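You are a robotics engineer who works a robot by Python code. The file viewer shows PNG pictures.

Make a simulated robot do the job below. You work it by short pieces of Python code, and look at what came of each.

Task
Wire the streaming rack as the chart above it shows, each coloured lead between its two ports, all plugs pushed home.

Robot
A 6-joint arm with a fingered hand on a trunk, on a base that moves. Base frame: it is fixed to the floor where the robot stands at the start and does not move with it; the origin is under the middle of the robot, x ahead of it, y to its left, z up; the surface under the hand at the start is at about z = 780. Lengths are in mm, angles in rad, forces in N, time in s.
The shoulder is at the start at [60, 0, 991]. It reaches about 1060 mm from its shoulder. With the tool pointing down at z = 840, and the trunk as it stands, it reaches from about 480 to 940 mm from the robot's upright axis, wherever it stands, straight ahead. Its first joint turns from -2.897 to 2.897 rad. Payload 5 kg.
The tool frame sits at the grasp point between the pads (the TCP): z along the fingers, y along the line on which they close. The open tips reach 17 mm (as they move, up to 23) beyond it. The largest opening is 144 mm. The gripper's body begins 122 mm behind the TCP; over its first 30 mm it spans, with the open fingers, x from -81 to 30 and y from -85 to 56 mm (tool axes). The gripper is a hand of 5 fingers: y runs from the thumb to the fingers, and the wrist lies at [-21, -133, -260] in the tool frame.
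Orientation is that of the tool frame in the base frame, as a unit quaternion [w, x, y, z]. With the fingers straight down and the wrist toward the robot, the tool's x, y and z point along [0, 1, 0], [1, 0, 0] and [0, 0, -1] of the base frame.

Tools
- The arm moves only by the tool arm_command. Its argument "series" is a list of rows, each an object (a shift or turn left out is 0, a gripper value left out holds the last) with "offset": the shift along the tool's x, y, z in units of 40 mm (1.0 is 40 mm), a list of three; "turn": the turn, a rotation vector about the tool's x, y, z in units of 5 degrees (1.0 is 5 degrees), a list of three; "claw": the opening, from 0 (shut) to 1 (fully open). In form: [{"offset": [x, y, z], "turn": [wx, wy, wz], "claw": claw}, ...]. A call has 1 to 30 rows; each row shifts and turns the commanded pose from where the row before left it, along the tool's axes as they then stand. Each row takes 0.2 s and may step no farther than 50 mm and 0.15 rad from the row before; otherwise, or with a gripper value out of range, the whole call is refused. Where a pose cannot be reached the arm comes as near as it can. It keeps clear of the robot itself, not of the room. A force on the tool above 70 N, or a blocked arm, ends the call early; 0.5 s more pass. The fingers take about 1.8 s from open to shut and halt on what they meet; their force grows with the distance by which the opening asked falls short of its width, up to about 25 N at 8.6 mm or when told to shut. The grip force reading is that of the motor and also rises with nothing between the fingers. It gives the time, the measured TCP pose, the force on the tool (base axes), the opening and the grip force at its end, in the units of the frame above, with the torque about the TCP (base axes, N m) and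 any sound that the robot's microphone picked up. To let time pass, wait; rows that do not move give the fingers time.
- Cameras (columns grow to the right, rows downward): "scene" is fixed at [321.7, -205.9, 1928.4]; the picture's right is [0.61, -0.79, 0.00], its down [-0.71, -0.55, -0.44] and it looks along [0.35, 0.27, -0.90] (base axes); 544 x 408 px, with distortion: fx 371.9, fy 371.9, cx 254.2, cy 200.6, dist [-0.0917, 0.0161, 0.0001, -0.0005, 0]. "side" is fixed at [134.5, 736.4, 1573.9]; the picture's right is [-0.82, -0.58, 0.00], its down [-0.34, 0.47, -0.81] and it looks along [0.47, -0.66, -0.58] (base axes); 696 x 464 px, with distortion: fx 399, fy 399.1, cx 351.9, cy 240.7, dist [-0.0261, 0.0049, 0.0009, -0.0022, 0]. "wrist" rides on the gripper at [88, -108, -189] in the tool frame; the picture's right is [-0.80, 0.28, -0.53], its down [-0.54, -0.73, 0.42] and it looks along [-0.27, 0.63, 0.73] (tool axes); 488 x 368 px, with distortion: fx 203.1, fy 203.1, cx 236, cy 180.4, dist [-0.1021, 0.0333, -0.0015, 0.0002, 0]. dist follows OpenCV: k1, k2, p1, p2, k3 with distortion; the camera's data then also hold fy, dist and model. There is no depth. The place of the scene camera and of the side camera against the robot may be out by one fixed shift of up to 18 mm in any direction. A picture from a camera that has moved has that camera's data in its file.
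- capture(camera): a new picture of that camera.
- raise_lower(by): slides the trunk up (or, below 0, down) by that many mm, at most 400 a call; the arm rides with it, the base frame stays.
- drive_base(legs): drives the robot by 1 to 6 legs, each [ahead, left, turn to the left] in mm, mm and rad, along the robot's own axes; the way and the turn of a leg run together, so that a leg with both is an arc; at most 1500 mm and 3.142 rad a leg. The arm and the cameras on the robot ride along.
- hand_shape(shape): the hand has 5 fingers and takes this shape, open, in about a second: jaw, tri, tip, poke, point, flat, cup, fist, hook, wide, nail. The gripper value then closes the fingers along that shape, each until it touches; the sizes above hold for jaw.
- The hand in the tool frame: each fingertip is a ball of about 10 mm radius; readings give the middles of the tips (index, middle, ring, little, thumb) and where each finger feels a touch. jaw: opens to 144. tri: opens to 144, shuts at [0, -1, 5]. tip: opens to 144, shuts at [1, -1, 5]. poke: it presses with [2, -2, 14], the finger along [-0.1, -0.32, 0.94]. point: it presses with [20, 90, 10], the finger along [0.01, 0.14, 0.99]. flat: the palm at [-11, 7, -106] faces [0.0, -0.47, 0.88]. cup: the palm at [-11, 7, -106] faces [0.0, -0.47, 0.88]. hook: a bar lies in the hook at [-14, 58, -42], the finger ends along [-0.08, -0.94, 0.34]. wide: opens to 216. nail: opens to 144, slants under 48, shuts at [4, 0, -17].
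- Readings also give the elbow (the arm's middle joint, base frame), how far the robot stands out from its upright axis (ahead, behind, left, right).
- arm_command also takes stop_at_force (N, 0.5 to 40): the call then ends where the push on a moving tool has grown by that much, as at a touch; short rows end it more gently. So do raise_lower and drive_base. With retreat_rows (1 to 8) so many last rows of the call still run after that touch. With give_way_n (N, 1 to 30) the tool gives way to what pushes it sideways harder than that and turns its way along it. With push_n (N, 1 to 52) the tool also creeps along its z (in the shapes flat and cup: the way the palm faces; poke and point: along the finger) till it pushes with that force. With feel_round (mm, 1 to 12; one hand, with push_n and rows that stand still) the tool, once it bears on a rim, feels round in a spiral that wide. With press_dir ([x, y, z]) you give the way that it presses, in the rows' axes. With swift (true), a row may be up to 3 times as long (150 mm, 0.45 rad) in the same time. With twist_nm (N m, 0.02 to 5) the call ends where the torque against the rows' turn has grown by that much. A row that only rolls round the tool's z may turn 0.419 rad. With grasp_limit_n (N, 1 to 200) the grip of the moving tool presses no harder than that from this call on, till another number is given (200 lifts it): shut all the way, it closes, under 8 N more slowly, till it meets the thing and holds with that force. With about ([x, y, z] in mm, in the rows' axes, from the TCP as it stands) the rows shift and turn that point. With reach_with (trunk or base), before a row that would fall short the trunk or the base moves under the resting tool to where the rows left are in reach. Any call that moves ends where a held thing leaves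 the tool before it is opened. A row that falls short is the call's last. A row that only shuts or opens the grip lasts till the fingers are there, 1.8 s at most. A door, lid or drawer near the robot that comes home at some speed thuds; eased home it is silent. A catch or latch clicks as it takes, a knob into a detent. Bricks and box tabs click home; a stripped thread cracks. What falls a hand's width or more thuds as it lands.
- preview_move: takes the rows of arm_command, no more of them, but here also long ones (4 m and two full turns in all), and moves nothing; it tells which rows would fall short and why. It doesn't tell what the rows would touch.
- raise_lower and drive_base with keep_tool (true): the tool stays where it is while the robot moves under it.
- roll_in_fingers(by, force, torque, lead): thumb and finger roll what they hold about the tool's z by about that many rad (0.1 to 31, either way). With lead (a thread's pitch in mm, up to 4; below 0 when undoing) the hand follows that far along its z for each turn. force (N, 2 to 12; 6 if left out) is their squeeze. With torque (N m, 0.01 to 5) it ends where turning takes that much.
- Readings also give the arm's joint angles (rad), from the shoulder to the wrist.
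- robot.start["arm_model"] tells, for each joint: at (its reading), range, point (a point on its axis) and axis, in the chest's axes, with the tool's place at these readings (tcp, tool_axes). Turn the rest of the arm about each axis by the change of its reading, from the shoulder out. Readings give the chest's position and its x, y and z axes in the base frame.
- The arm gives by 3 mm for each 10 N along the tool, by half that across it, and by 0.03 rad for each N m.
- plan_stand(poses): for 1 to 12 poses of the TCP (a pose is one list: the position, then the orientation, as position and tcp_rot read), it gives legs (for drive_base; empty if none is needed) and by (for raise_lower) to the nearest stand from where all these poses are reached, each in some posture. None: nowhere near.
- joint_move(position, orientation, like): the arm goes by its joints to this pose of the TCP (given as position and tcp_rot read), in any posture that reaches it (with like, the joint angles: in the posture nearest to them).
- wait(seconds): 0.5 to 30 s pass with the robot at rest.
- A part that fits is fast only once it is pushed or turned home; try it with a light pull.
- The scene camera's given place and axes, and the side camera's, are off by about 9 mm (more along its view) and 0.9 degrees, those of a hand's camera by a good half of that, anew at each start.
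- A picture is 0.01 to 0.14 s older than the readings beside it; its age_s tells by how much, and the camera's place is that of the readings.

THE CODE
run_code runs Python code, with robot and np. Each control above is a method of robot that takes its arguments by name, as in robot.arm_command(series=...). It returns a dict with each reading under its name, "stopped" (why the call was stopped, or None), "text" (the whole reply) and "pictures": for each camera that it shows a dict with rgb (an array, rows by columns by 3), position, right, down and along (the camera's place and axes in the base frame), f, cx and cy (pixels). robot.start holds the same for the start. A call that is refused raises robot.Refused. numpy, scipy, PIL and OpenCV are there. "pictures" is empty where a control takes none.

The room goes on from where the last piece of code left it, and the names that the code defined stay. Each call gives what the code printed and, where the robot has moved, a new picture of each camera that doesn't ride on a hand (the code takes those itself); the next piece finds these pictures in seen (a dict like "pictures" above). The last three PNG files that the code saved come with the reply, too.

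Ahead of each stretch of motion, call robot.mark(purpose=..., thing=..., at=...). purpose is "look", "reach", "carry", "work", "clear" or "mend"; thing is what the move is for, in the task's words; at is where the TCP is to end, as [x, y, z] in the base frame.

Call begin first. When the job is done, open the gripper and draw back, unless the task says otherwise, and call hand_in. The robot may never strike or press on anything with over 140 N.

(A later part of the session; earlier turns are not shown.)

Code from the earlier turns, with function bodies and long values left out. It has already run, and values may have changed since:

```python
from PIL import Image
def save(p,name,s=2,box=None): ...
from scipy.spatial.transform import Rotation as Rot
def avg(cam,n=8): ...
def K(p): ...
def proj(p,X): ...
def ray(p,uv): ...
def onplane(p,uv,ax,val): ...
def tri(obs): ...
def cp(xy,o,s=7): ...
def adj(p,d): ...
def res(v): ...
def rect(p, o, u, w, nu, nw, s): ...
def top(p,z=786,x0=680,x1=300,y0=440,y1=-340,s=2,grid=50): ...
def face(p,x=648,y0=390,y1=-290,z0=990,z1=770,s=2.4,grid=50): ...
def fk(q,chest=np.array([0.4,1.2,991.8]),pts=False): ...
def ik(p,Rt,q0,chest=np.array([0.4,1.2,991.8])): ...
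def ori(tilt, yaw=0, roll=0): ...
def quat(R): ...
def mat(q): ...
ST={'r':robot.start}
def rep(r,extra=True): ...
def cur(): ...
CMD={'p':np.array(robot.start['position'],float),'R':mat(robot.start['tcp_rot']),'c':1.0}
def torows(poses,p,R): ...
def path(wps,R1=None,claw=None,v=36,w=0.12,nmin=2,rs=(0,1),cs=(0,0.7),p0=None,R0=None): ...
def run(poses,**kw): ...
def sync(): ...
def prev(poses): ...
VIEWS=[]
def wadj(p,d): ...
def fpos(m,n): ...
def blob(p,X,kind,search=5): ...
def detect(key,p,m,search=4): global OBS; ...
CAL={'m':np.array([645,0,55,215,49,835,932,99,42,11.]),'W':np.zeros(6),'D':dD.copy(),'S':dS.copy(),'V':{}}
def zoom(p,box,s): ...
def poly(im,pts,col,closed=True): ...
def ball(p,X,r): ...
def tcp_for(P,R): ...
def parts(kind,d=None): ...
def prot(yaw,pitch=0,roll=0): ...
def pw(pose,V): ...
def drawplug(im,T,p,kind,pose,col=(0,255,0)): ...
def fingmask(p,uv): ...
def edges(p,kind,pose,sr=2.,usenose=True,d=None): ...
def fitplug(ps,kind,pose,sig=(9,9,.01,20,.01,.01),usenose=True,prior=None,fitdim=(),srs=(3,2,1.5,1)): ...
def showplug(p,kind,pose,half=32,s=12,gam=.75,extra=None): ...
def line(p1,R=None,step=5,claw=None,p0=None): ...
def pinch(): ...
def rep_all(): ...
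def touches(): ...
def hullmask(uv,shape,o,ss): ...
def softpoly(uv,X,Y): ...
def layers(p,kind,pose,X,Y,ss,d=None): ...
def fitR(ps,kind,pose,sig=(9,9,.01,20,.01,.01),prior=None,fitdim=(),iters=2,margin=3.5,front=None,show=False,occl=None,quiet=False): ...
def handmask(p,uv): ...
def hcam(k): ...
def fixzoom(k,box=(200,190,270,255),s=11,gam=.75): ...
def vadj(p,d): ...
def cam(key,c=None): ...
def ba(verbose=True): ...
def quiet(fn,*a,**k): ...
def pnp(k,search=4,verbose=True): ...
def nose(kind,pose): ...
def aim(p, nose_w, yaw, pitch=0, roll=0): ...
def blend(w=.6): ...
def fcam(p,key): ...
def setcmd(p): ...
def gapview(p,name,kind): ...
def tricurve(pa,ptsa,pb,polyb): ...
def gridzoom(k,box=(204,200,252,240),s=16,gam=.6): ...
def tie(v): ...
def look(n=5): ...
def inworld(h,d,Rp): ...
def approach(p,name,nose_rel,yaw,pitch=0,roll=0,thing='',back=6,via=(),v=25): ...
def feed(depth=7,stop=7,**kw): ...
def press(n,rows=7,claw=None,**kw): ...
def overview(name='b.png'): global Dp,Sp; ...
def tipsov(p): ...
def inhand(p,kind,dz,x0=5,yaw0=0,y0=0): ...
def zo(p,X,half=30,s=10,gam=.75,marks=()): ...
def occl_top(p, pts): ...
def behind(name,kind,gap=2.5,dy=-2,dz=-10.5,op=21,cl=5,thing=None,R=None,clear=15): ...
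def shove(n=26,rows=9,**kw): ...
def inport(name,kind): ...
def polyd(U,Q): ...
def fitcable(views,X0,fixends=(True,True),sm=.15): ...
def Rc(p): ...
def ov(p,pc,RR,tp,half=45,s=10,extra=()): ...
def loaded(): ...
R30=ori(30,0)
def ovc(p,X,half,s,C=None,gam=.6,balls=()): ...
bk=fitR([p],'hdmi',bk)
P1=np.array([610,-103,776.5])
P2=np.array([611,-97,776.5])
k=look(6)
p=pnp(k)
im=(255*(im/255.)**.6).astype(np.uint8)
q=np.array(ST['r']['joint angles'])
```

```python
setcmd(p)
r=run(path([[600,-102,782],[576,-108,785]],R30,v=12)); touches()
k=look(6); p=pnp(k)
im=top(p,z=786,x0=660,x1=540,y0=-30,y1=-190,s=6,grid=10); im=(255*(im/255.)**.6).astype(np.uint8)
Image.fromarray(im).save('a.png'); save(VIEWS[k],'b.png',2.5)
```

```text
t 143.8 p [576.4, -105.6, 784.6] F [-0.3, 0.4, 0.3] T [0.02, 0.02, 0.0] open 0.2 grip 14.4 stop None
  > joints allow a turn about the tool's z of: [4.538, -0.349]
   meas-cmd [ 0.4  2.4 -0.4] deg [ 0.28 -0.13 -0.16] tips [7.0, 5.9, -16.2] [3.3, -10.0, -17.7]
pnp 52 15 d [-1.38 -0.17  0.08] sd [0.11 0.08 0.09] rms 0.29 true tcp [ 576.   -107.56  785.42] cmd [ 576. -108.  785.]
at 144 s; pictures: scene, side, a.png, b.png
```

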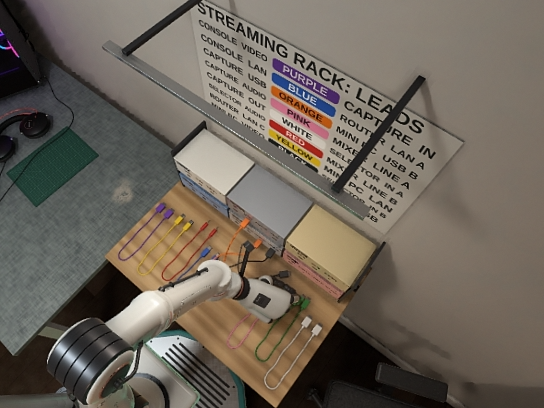

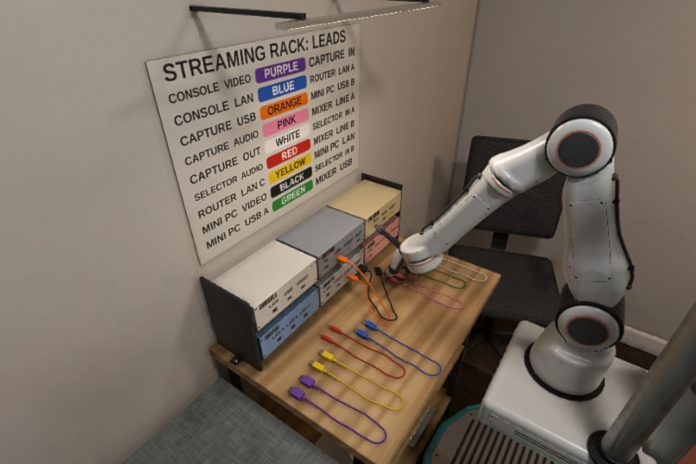

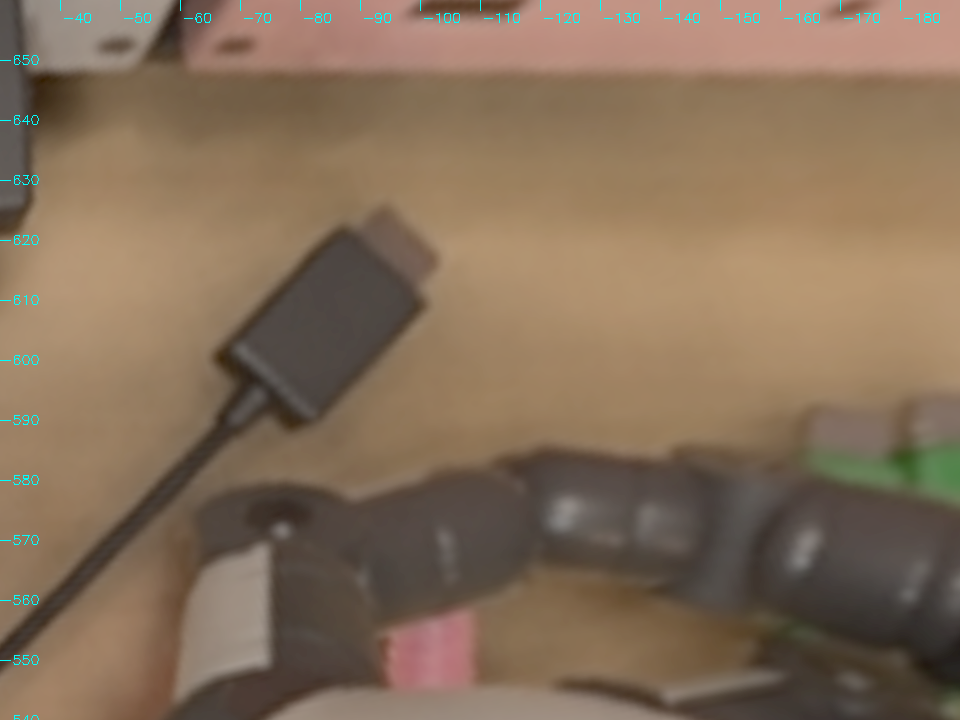

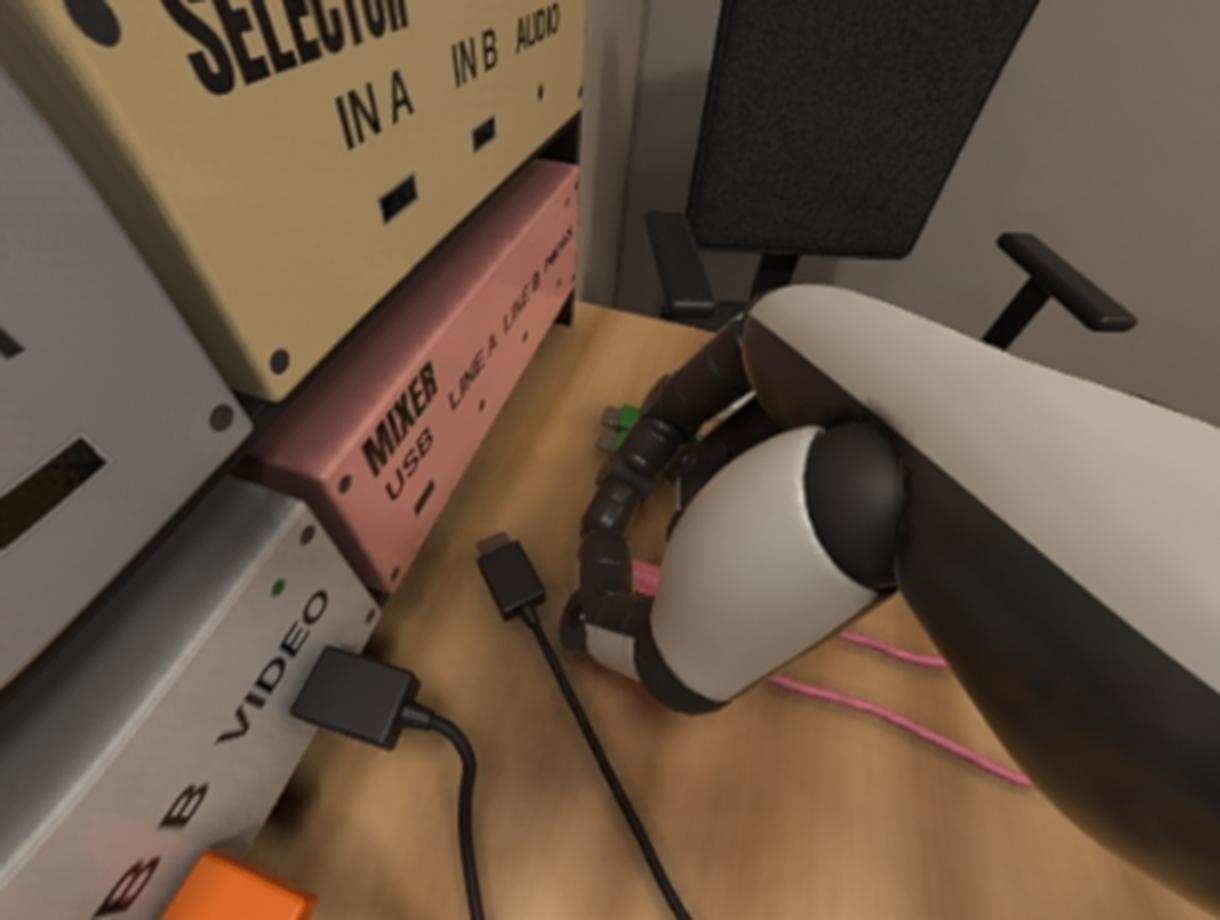

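```python
bk=fitR([p],'hdmi',[604,-82,785.6,-42,0,0])
setcmd(p)
robot.mark(purpose='reach',thing='black lead, second plug',at=[float(bk[0]-6),float(bk[1]-18),780.])
c0=bk[:2]
ps=path([[580,-104,796],[c0[0]-2,c0[1]-6,797],[c0[0]+1.5,c0[1]-3.5,790],[c0[0]+1.5,c0[1]-3.5,780.5]],ori(30,8),claw=40/140,v=14,rs=(0,.6),cs=(0,.5))
r=run(ps,grasp_limit_n=12); touches()
k=look(6); p=pnp(k)
im=top(p,z=786,x0=660,x1=550,y0=20,y1=-170,s=6,grid=10); im=(255*(im/255.)**.6).astype(np.uint8)
Image.fromarray(im).save('a.png')
```

```text
hdmi pose [604.36 -83.02 785.6  -42.97   0.     0.  ] sd [0.03 0.03 0.01 0.14 0.01 0.01] rms 1.05 {}
t 145.4 p [607.1, -86.0, 779.1] F [0.4, -0.6, 0.3] T [0.01, 0.01, -0.01] open 38.7 grip 0.0 stop None
  > joints allow a turn about the tool's z of: [3.665, -0.175]
   meas-cmd [ 1.24  0.52 -1.4 ] deg [-0.02  0.    0.07] tips [3.0, 30.8, -15.3] [2.6, -32.1, -17.2]
pnp 53 12 d [-0.63 -0.58  0.62] sd [0.12 0.12 0.08] rms 0.17 true tcp [606.61 -86.77 779.6 ] cmd [605.86 -86.52 780.5 ]
at 145 s; pictures: scene, side, a.png
```

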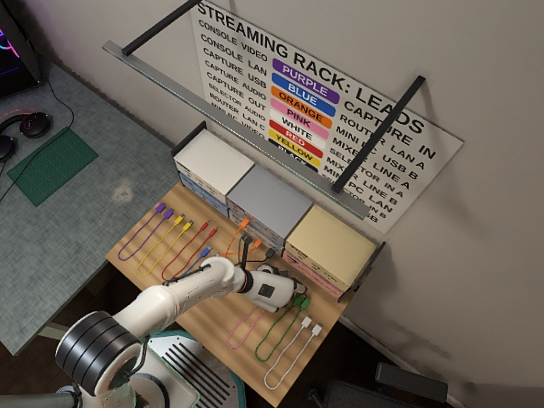

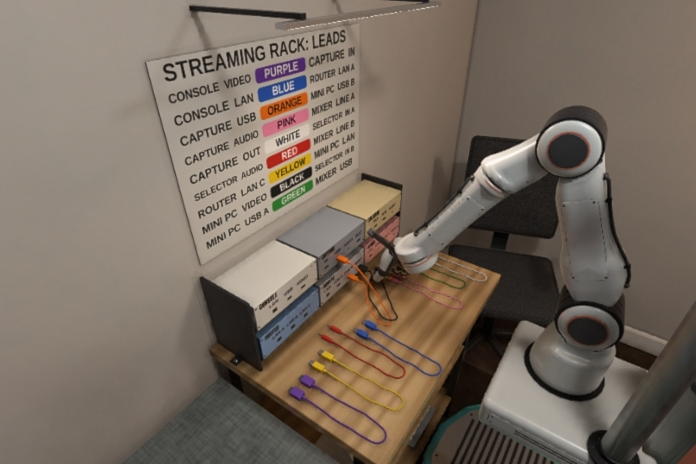

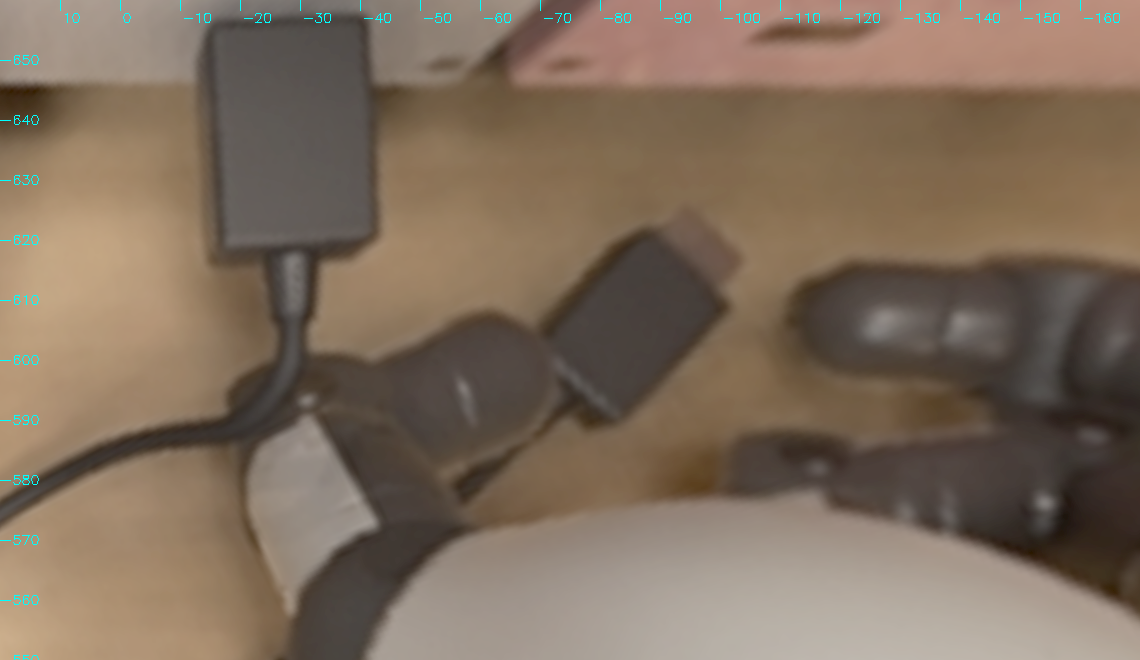

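```python
setcmd(p)
r=run(path([[603,-95,780.5],[596,-104,780.5]],ori(30,-16),claw=34/140,v=8,w=.07,rs=(.2,1),cs=(.3,1)),stop_at_force=8); touches()
k=look(6); p=pnp(k)
bk=fitR([p],'hdmi',[600,-100,785.6,-42,0,0])
im=top(p,z=786,x0=660,x1=550,y0=20,y1=-170,s=6,grid=10); im=(255*(im/255.)**.6).astype(np.uint8)
Image.fromarray(im).save('a.png'); Image.fromarray(showplug(p,'hdmi',bk,half=36,s=11,extra=tipsov(p))).save('b.png')
```

```text
t 147.8 p [596.2, -103.6, 781.9] F [-0.8, 0.3, -0.3] T [-0.01, 0.01, 0.01] open 33.9 grip 0.0 stop None
  > joints allow a turn about the tool's z of: [1.92, -1.222]
   meas-cmd [0.2 0.4 1.4] deg [ 0.05 -0.21 -0.28] tips [2.7, 27.9, -16.5] [2.8, -28.7, -17.3]
pnp 54 9 d [-0.07 -0.02  0.1 ] sd [0.11 0.11 0.05] rms 0.27 true tcp [ 595.41 -104.36  780.43] cmd [ 596.  -104.   780.5]
hdmi pose [ 601.19 -102.87  785.6   -50.24    0.      0.  ] sd [0.04 0.04 0.01 0.23 0.01 0.01] rms 0.77 {}
at 148 s; pictures: scene, side, a.png, b.png
```

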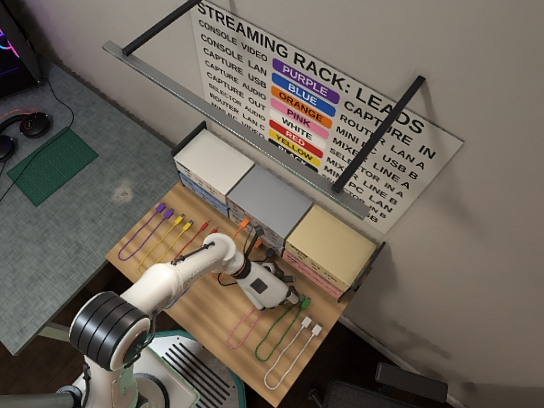

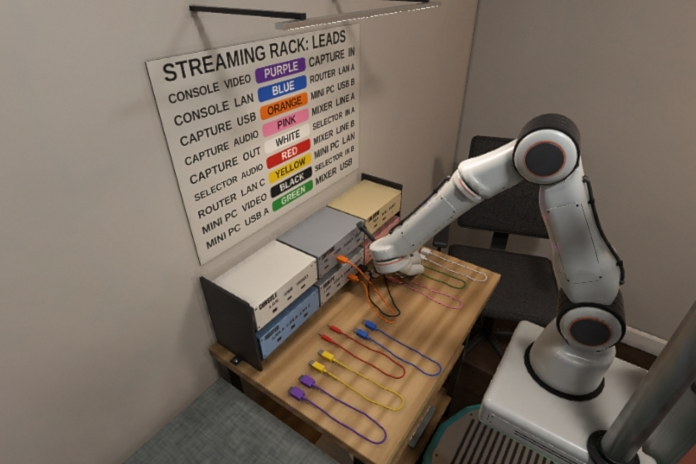

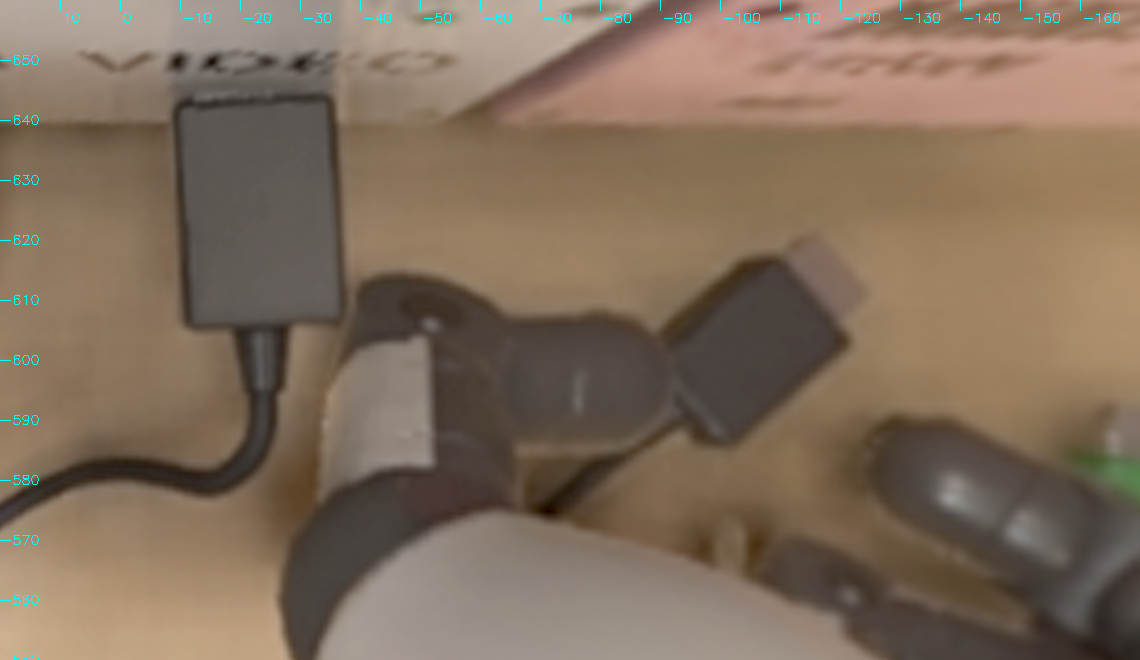

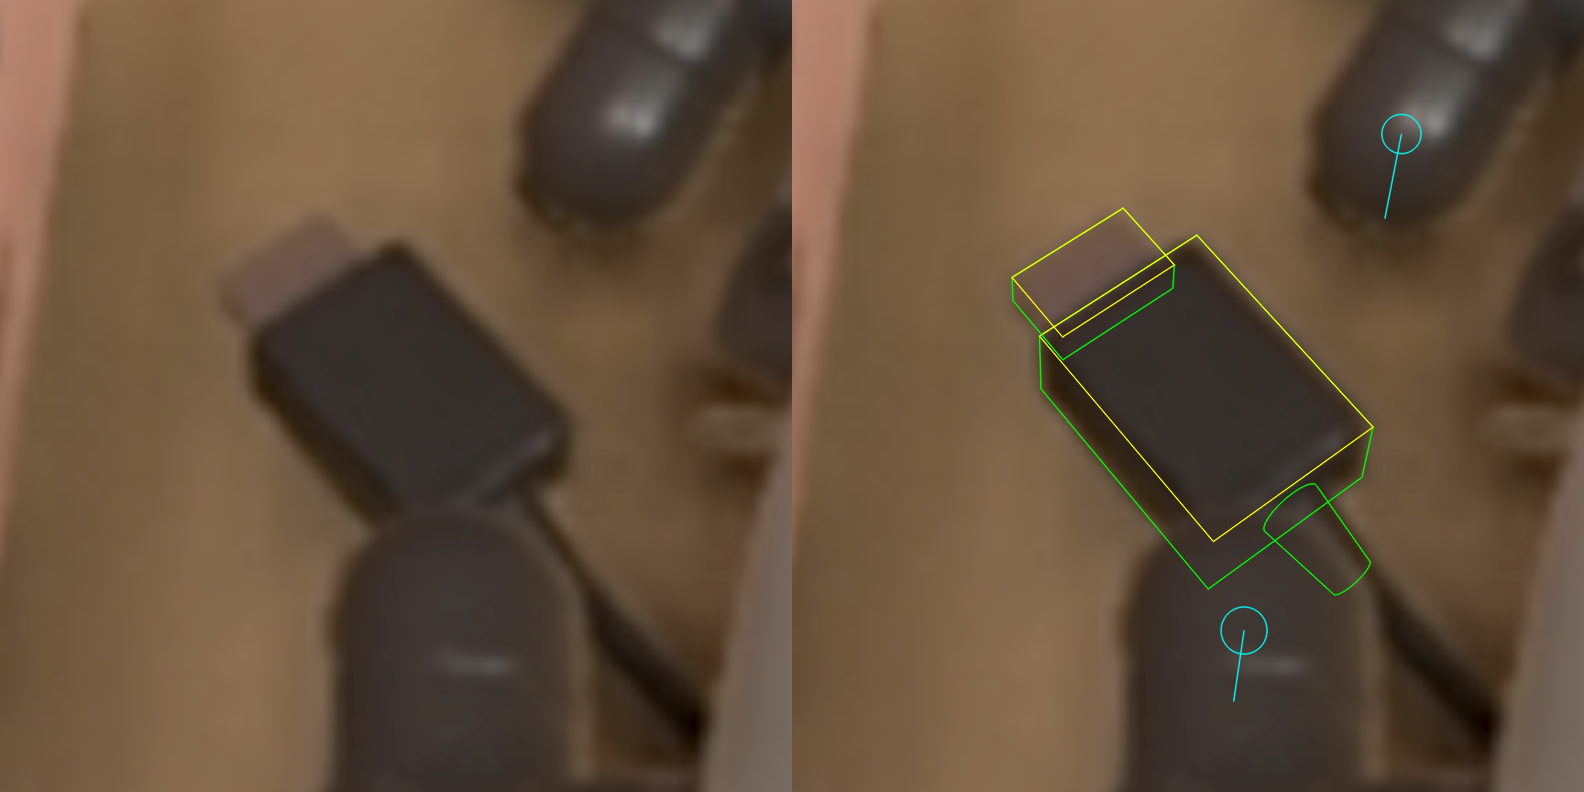

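```python
setcmd(p); Rh=ori(30,-16); ex_=np.array([np.cos(np.radians(-16)),np.sin(np.radians(-16)),0])
P1=CMD['p']+5*ex_+[0,-1,0]
r=run([(P1,Rh,None),(P1,Rh,None)]); 
k=look(5); p=pnp(k); bk=fitR([p],'hdmi',bk); print('rel',Rot.from_euler('z',16,degrees=True).apply(bk[:3]-p['tcp']))
Image.fromarray(showplug(p,'hdmi',bk,half=36,s=11,extra=tipsov(p))).save('b.png')
```

```text
t 148.5 p [600.9, -106.6, 780.7] F [-0.7, 0.0, 0.1] T [0.01, -0.02, -0.02] open 34.5 grip 0.1 stop None
  > joints allow a turn about the tool's z of: [1.92, -1.222]
   meas-cmd [0.69 0.14 0.27] deg [ 0.04 -0.1  -0.18] tips [2.7, 27.9, -16.5] [2.8, -28.7, -17.3]
pnp 55 5 d [-1.62  0.85  0.34] sd [0.18 0.18 0.09] rms 0.36 true tcp [ 600.41 -105.8   780.32] cmd [ 600.21 -106.74  780.43]
hdmi pose [ 601.34 -102.94  785.6   -50.96    0.      0.  ] sd [0.04 0.05 0.01 0.22 0.01 0.01] rms 0.80 {}
rel [0.1  3.   5.28]
at 148 s; pictures: scene, side, b.png
```

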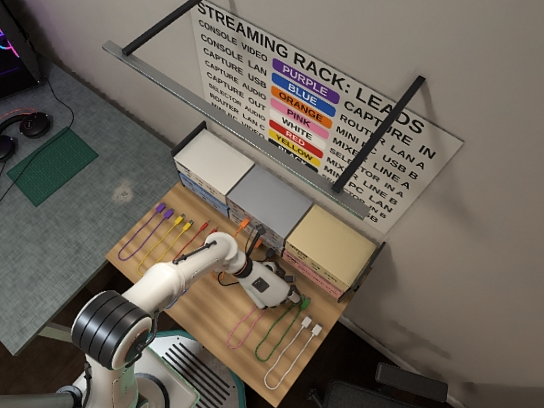

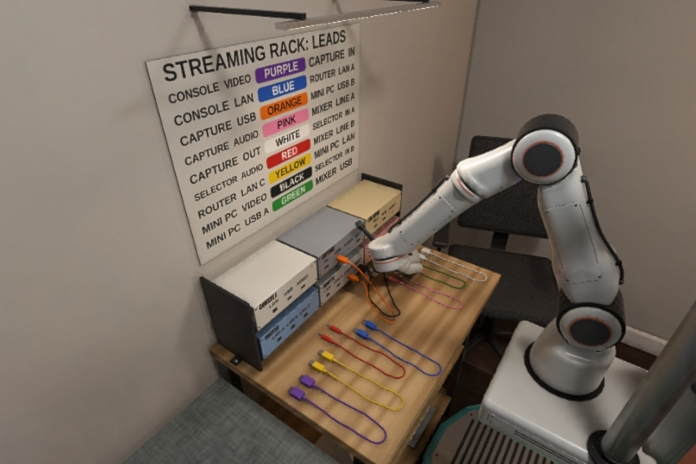

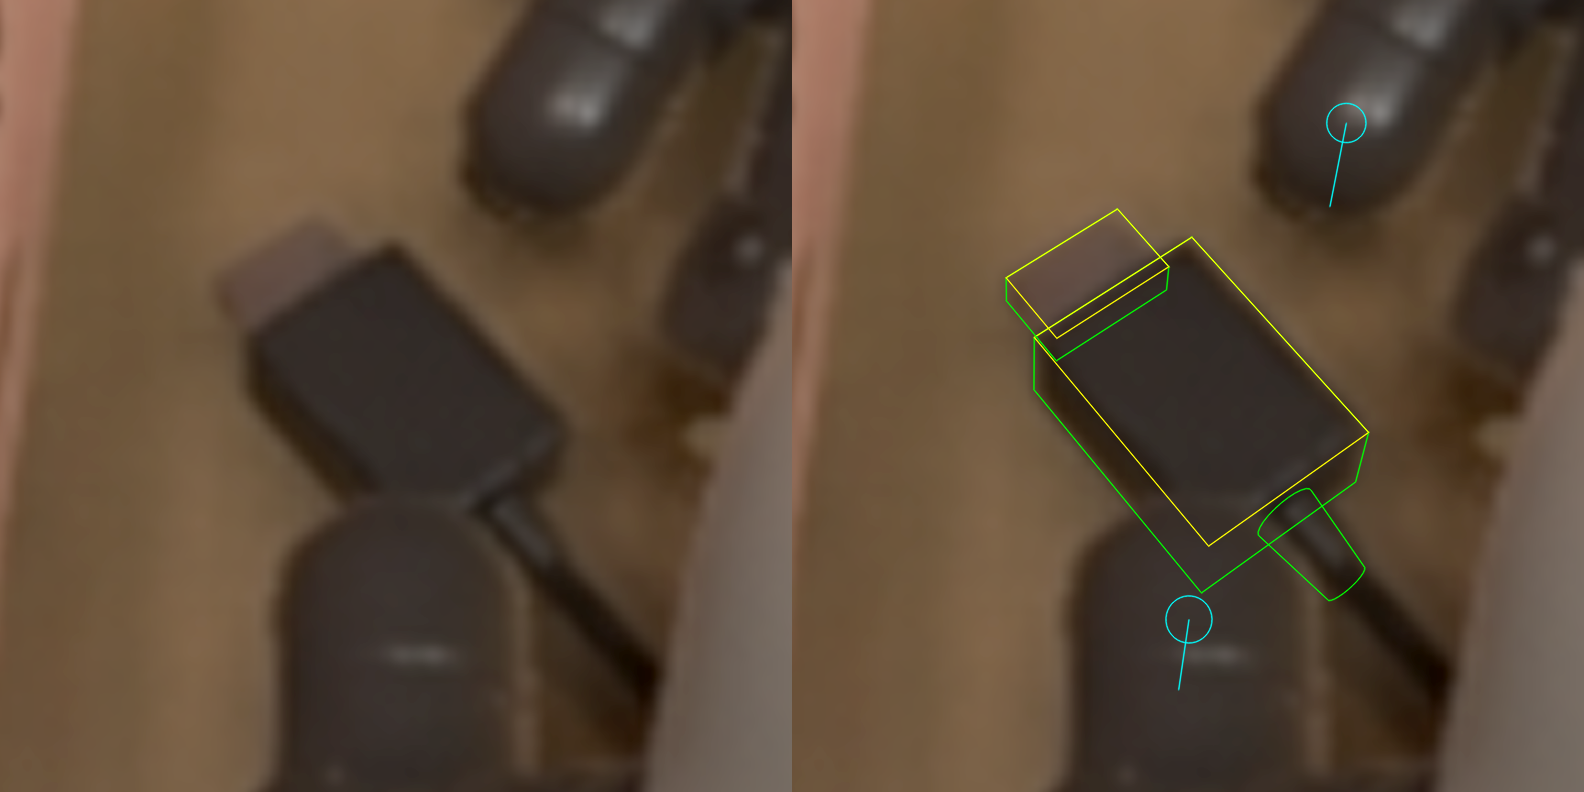

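```python
r=run([(CMD['p'],Rh,0.)]*5,grasp_limit_n=12); touches()
k=look(5); p=cam(k); 
b=fitR([p],'hdmi',[*(p['tcp']+[3,0,5.3]),-25,0,0],sig=(9,9,.01,25,.01,.01)); print('rel',Rot.from_euler('z',16,degrees=True).apply(b[:3]-p['tcp']))
Image.fromarray(showplug(p,'hdmi',b,half=36,s=11,extra=tipsov(p))).save('b.png')
```

```text
t 150.6 p [600.8, -106.4, 782.5] F [0.5, -1.0, 2.6] T [0.01, -0.04, -0.02] open 15.1 grip 11.9 stop None
  > mean force: [-0.19, -0.09, 1.35]
  > touch: [[0.9, 9.4, -8.6], -, -, -, [-0.6, -10.7, -7.6]]
  > joints allow a turn about the tool's z of: [1.92, -1.222]
   meas-cmd [0.59 0.34 2.07] deg [ 0.02 -0.21 -0.17] tips [3.7, 16.1, -17.1] [2.6, -20.6, -18.2]
touch world [[594.8, -114.5, 790.4], None, None, None, [599.6, -94.9, 788.8]]
hdmi pose [ 606.98 -108.45  787.03  -21.53    0.     -0.  ] sd [0.05 0.05 0.01 0.27 0.01 0.01] rms 0.93 {}
rel [7.32 0.09 5.3 ]
at 151 s; pictures: scene, side, b.png
```

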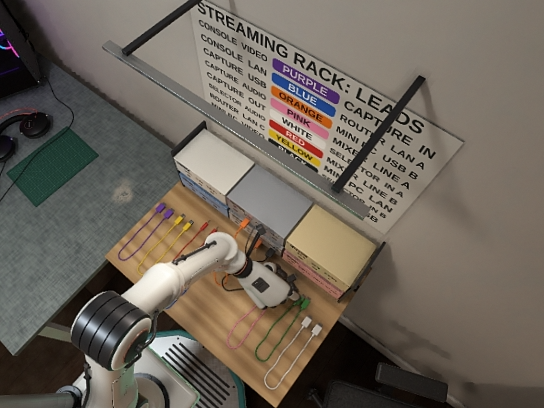

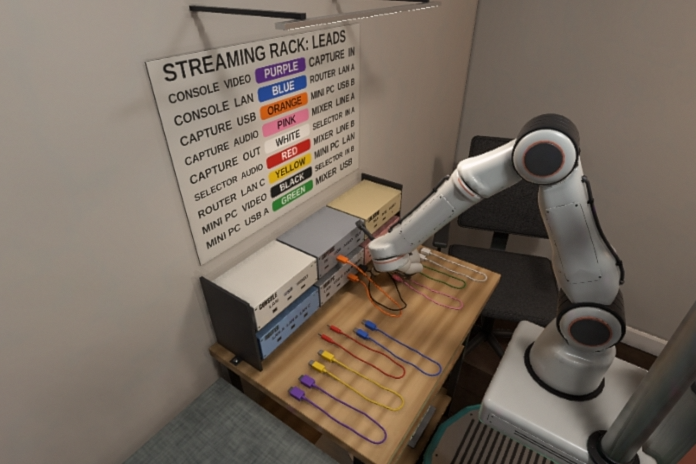

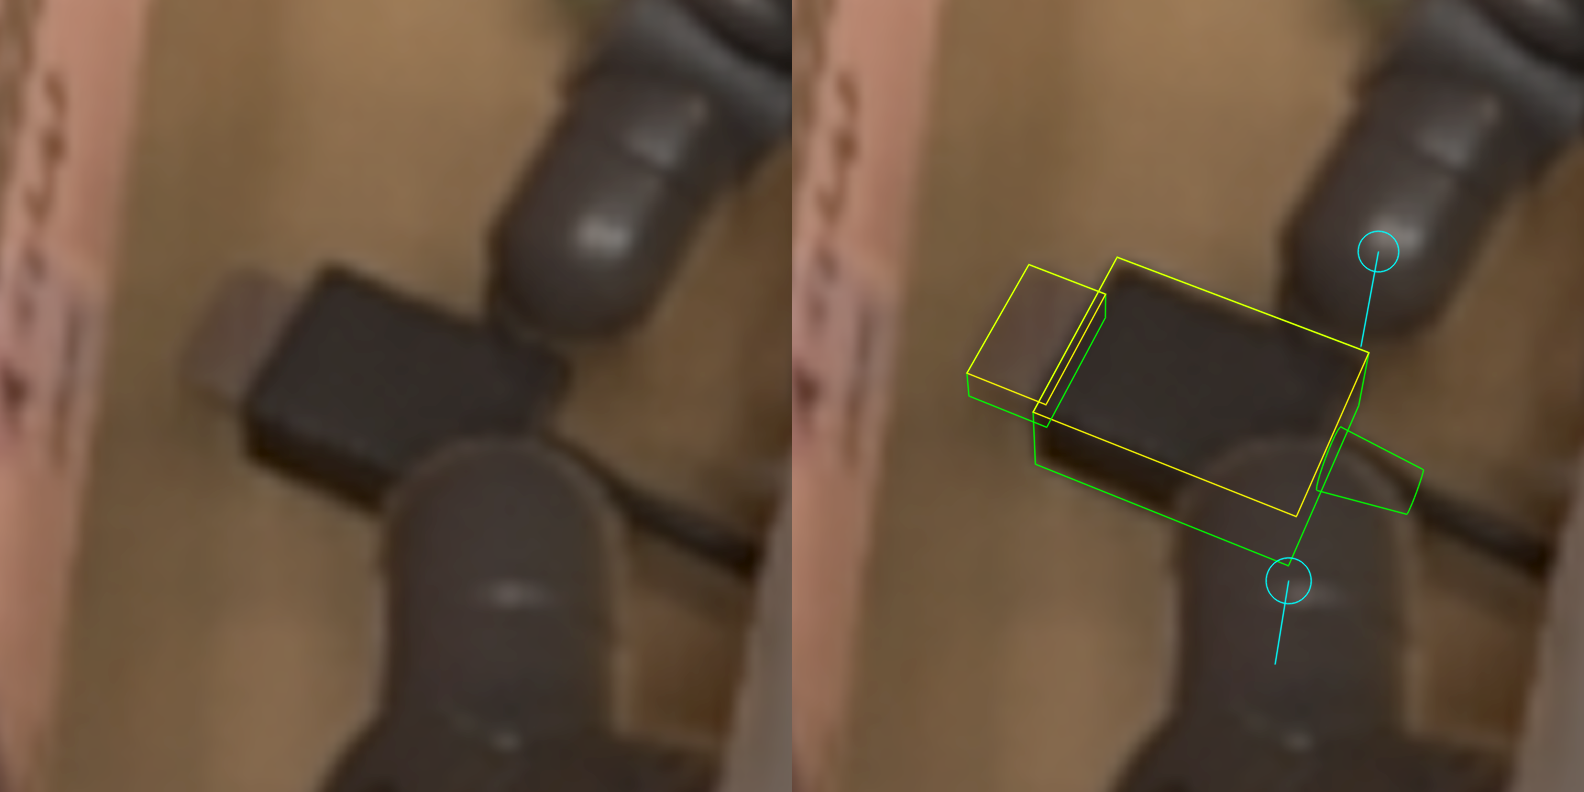

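```python
robot.mark(purpose='carry',thing='black lead, second plug to selector IN B',at=[574.,-154.,925.])
blend(.5); p0=CMD['p'].copy()
r=run([(p0+[0,0,3],Rh,0.),(p0+[-2,0,9],Rh,0.)]+path([p0+[-12,-8,35],[578,-140,880],[574,-154,924]],ori(30,5),v=22,p0=p0+[-2,0,9]),grasp_limit_n=18); touches()
k=look(8); p=pnp(k)
b,b2=inhand(p,'hdmi',4.5,x0=7); save(VIEWS[k],'b.png',2)
```

```text
t 153.2 p [575.4, -154.0, 923.8] F [-0.1, -0.1, 0.4] T [0.03, 0.04, -0.02] open 11.5 grip 18.1 stop None
  > touch: [[1.1, 8.1, -6.5], -, -, -, [-1.1, -12.1, -7.3]]
  > joints allow a turn about the tool's z of: [2.967, -0.524]
   meas-cmd [ 1.4  0.  -0.2] deg [0.01 0.31 0.23] tips [5.5, 14.7, -15.4] [3.1, -19.4, -18.4]
touch world [[573.9, -162.3, 930.0], None, None, None, [569.7, -142.4, 929.6]]
pnp 57 13 d [-1.3  -0.36 -0.1 ] sd [0.12 0.08 0.25] rms 0.18 true tcp [ 575.08 -153.71  923.79] cmd [ 574. -154.  924.]
hdmi pose [ 584.07 -151.45  928.29    1.78   -0.     -0.  ] sd [0.04 0.05 0.01 0.31 0.01 0.01] rms 0.95 {}
 fixed z: [8.99 2.25 4.5 ] nose [31.18  2.94  4.5 ]
hdmi pose [ 584.17 -151.7   928.24   -0.44   -5.03   -8.45] sd [0.05 0.07 0.09 0.42 0.64 0.56] rms 0.93 {}
 free tilt: [9.09 2.01 4.45] nose [31.2   1.84  2.5 ]
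at 153 s; pictures: scene, side, a.png, b.png
```

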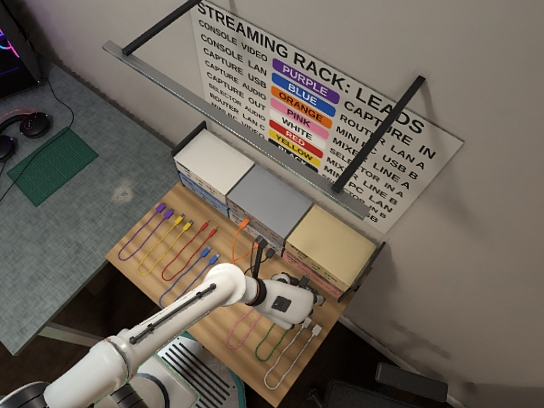

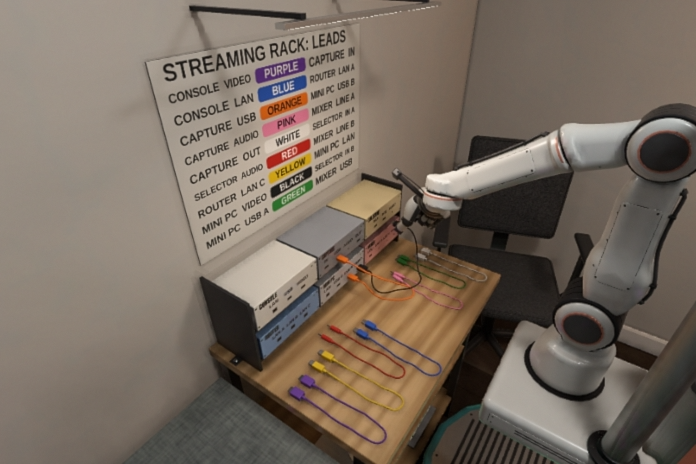

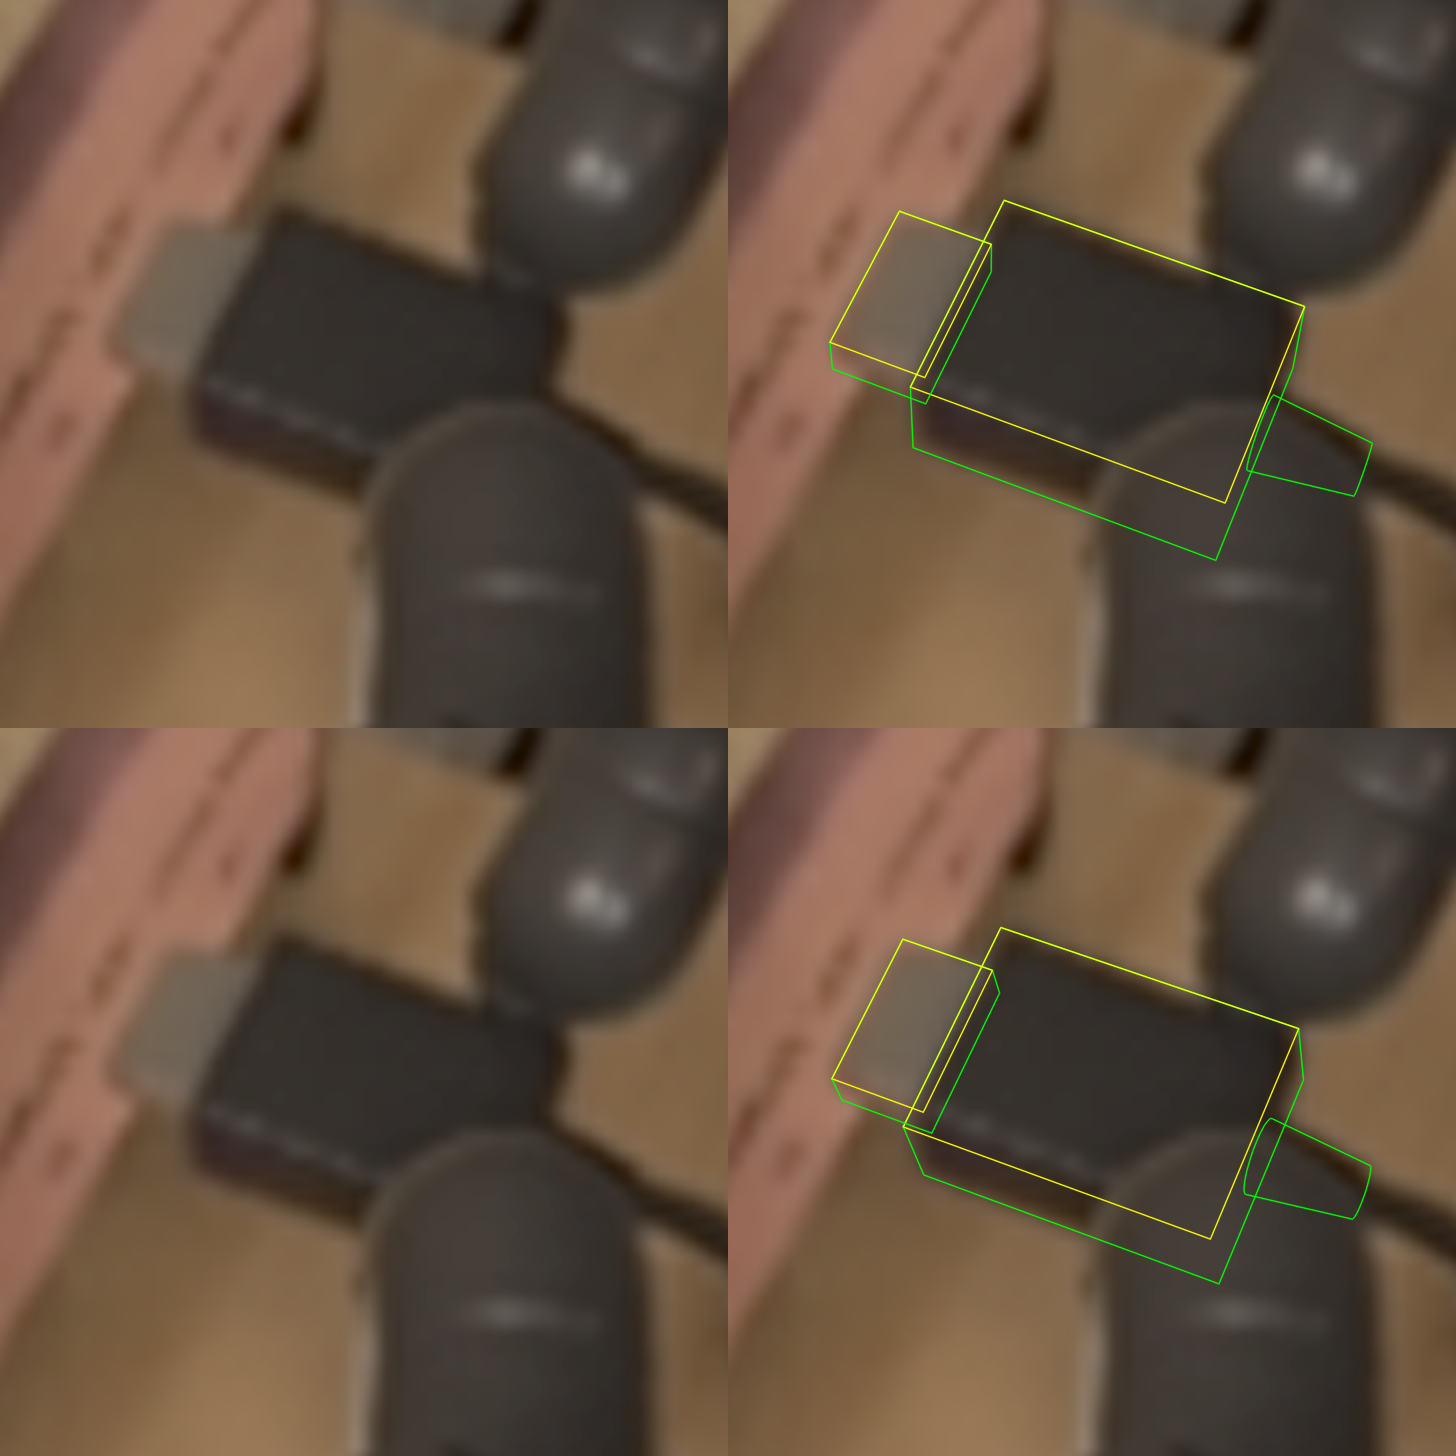

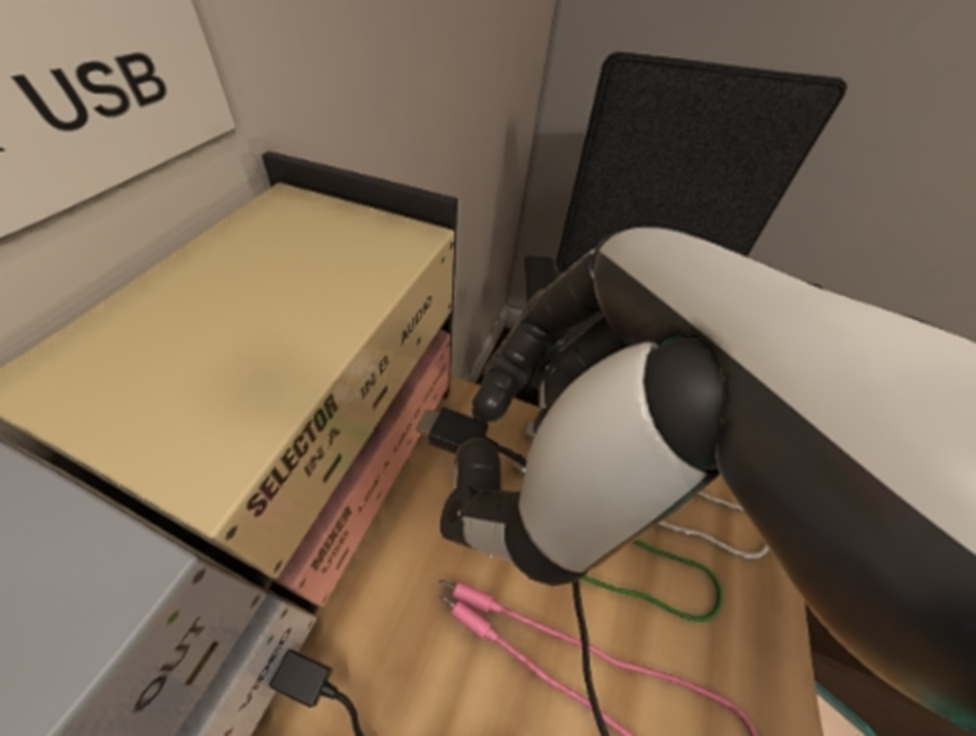

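```python
p56=pnp(56); 
if abs(CAL['V'][56]).sum()==0: print('no pnp')
a56=fitR([p56],'hdmi',[607,-108.4,785.6,-21,0,0]); a56f=fitR([p56],'hdmi',a56,sig=(5,5,.05,10,10,5))
def totool(p,pose): return p['R'].T@(np.array(pose[:3])-p['tcp']), Rot.from_matrix((p['R']@ori(30,0).T).T@prot(*pose[3:6])).as_euler('zyx',degrees=True)
print(totool(p56,a56),totool(p56,a56f)); print(totool(p,b),totool(p,b2))
Image.fromarray(np.hstack([fixzoom(56,(204,196,254,236),16,.5),fixzoom(57,(204,196,254,236),16,.5)])).save('a.png')
Sp=fcam(avg('scene',10),'S'); Dp=fcam(avg('side',10),'D')
Image.fromarray(np.vstack([showplug(Sp,'hdmi',b,half=16,s=20),showplug(Dp,'hdmi',b,half=16,s=20)])).save('b.png')
```

```text
pnp 56 10 d [0.14 0.27 0.07] sd [0.11 0.1  0.06] rms 0.35 true tcp [ 600.05 -106.25  781.8 ] cmd [ 574. -154.  924.]
hdmi pose [ 607.16 -109.02  785.6   -21.45   -0.     -0.  ] sd [0.05 0.05 0.01 0.28 0.01 0.01] rms 0.91 {}
hdmi pose [ 607.12 -109.23  785.44  -21.47    0.38   -2.94] sd [0.05 0.13 0.22 0.3  0.51 0.44] rms 0.90 {}
(array([8.48, 0.69, 0.52]), array([-5.38,  0.11, -0.06])) (array([8.42, 0.9 , 0.67]), array([-5.4 ,  0.01, -3.02]))
(array([10.19, -1.42,  0.64]), array([-3.45, -0.27,  0.05])) (array([10.22, -1.17,  0.72]), array([-4.93,  5.51, -7.9 ]))
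at 153 s; pictures: a.png, b.png
```

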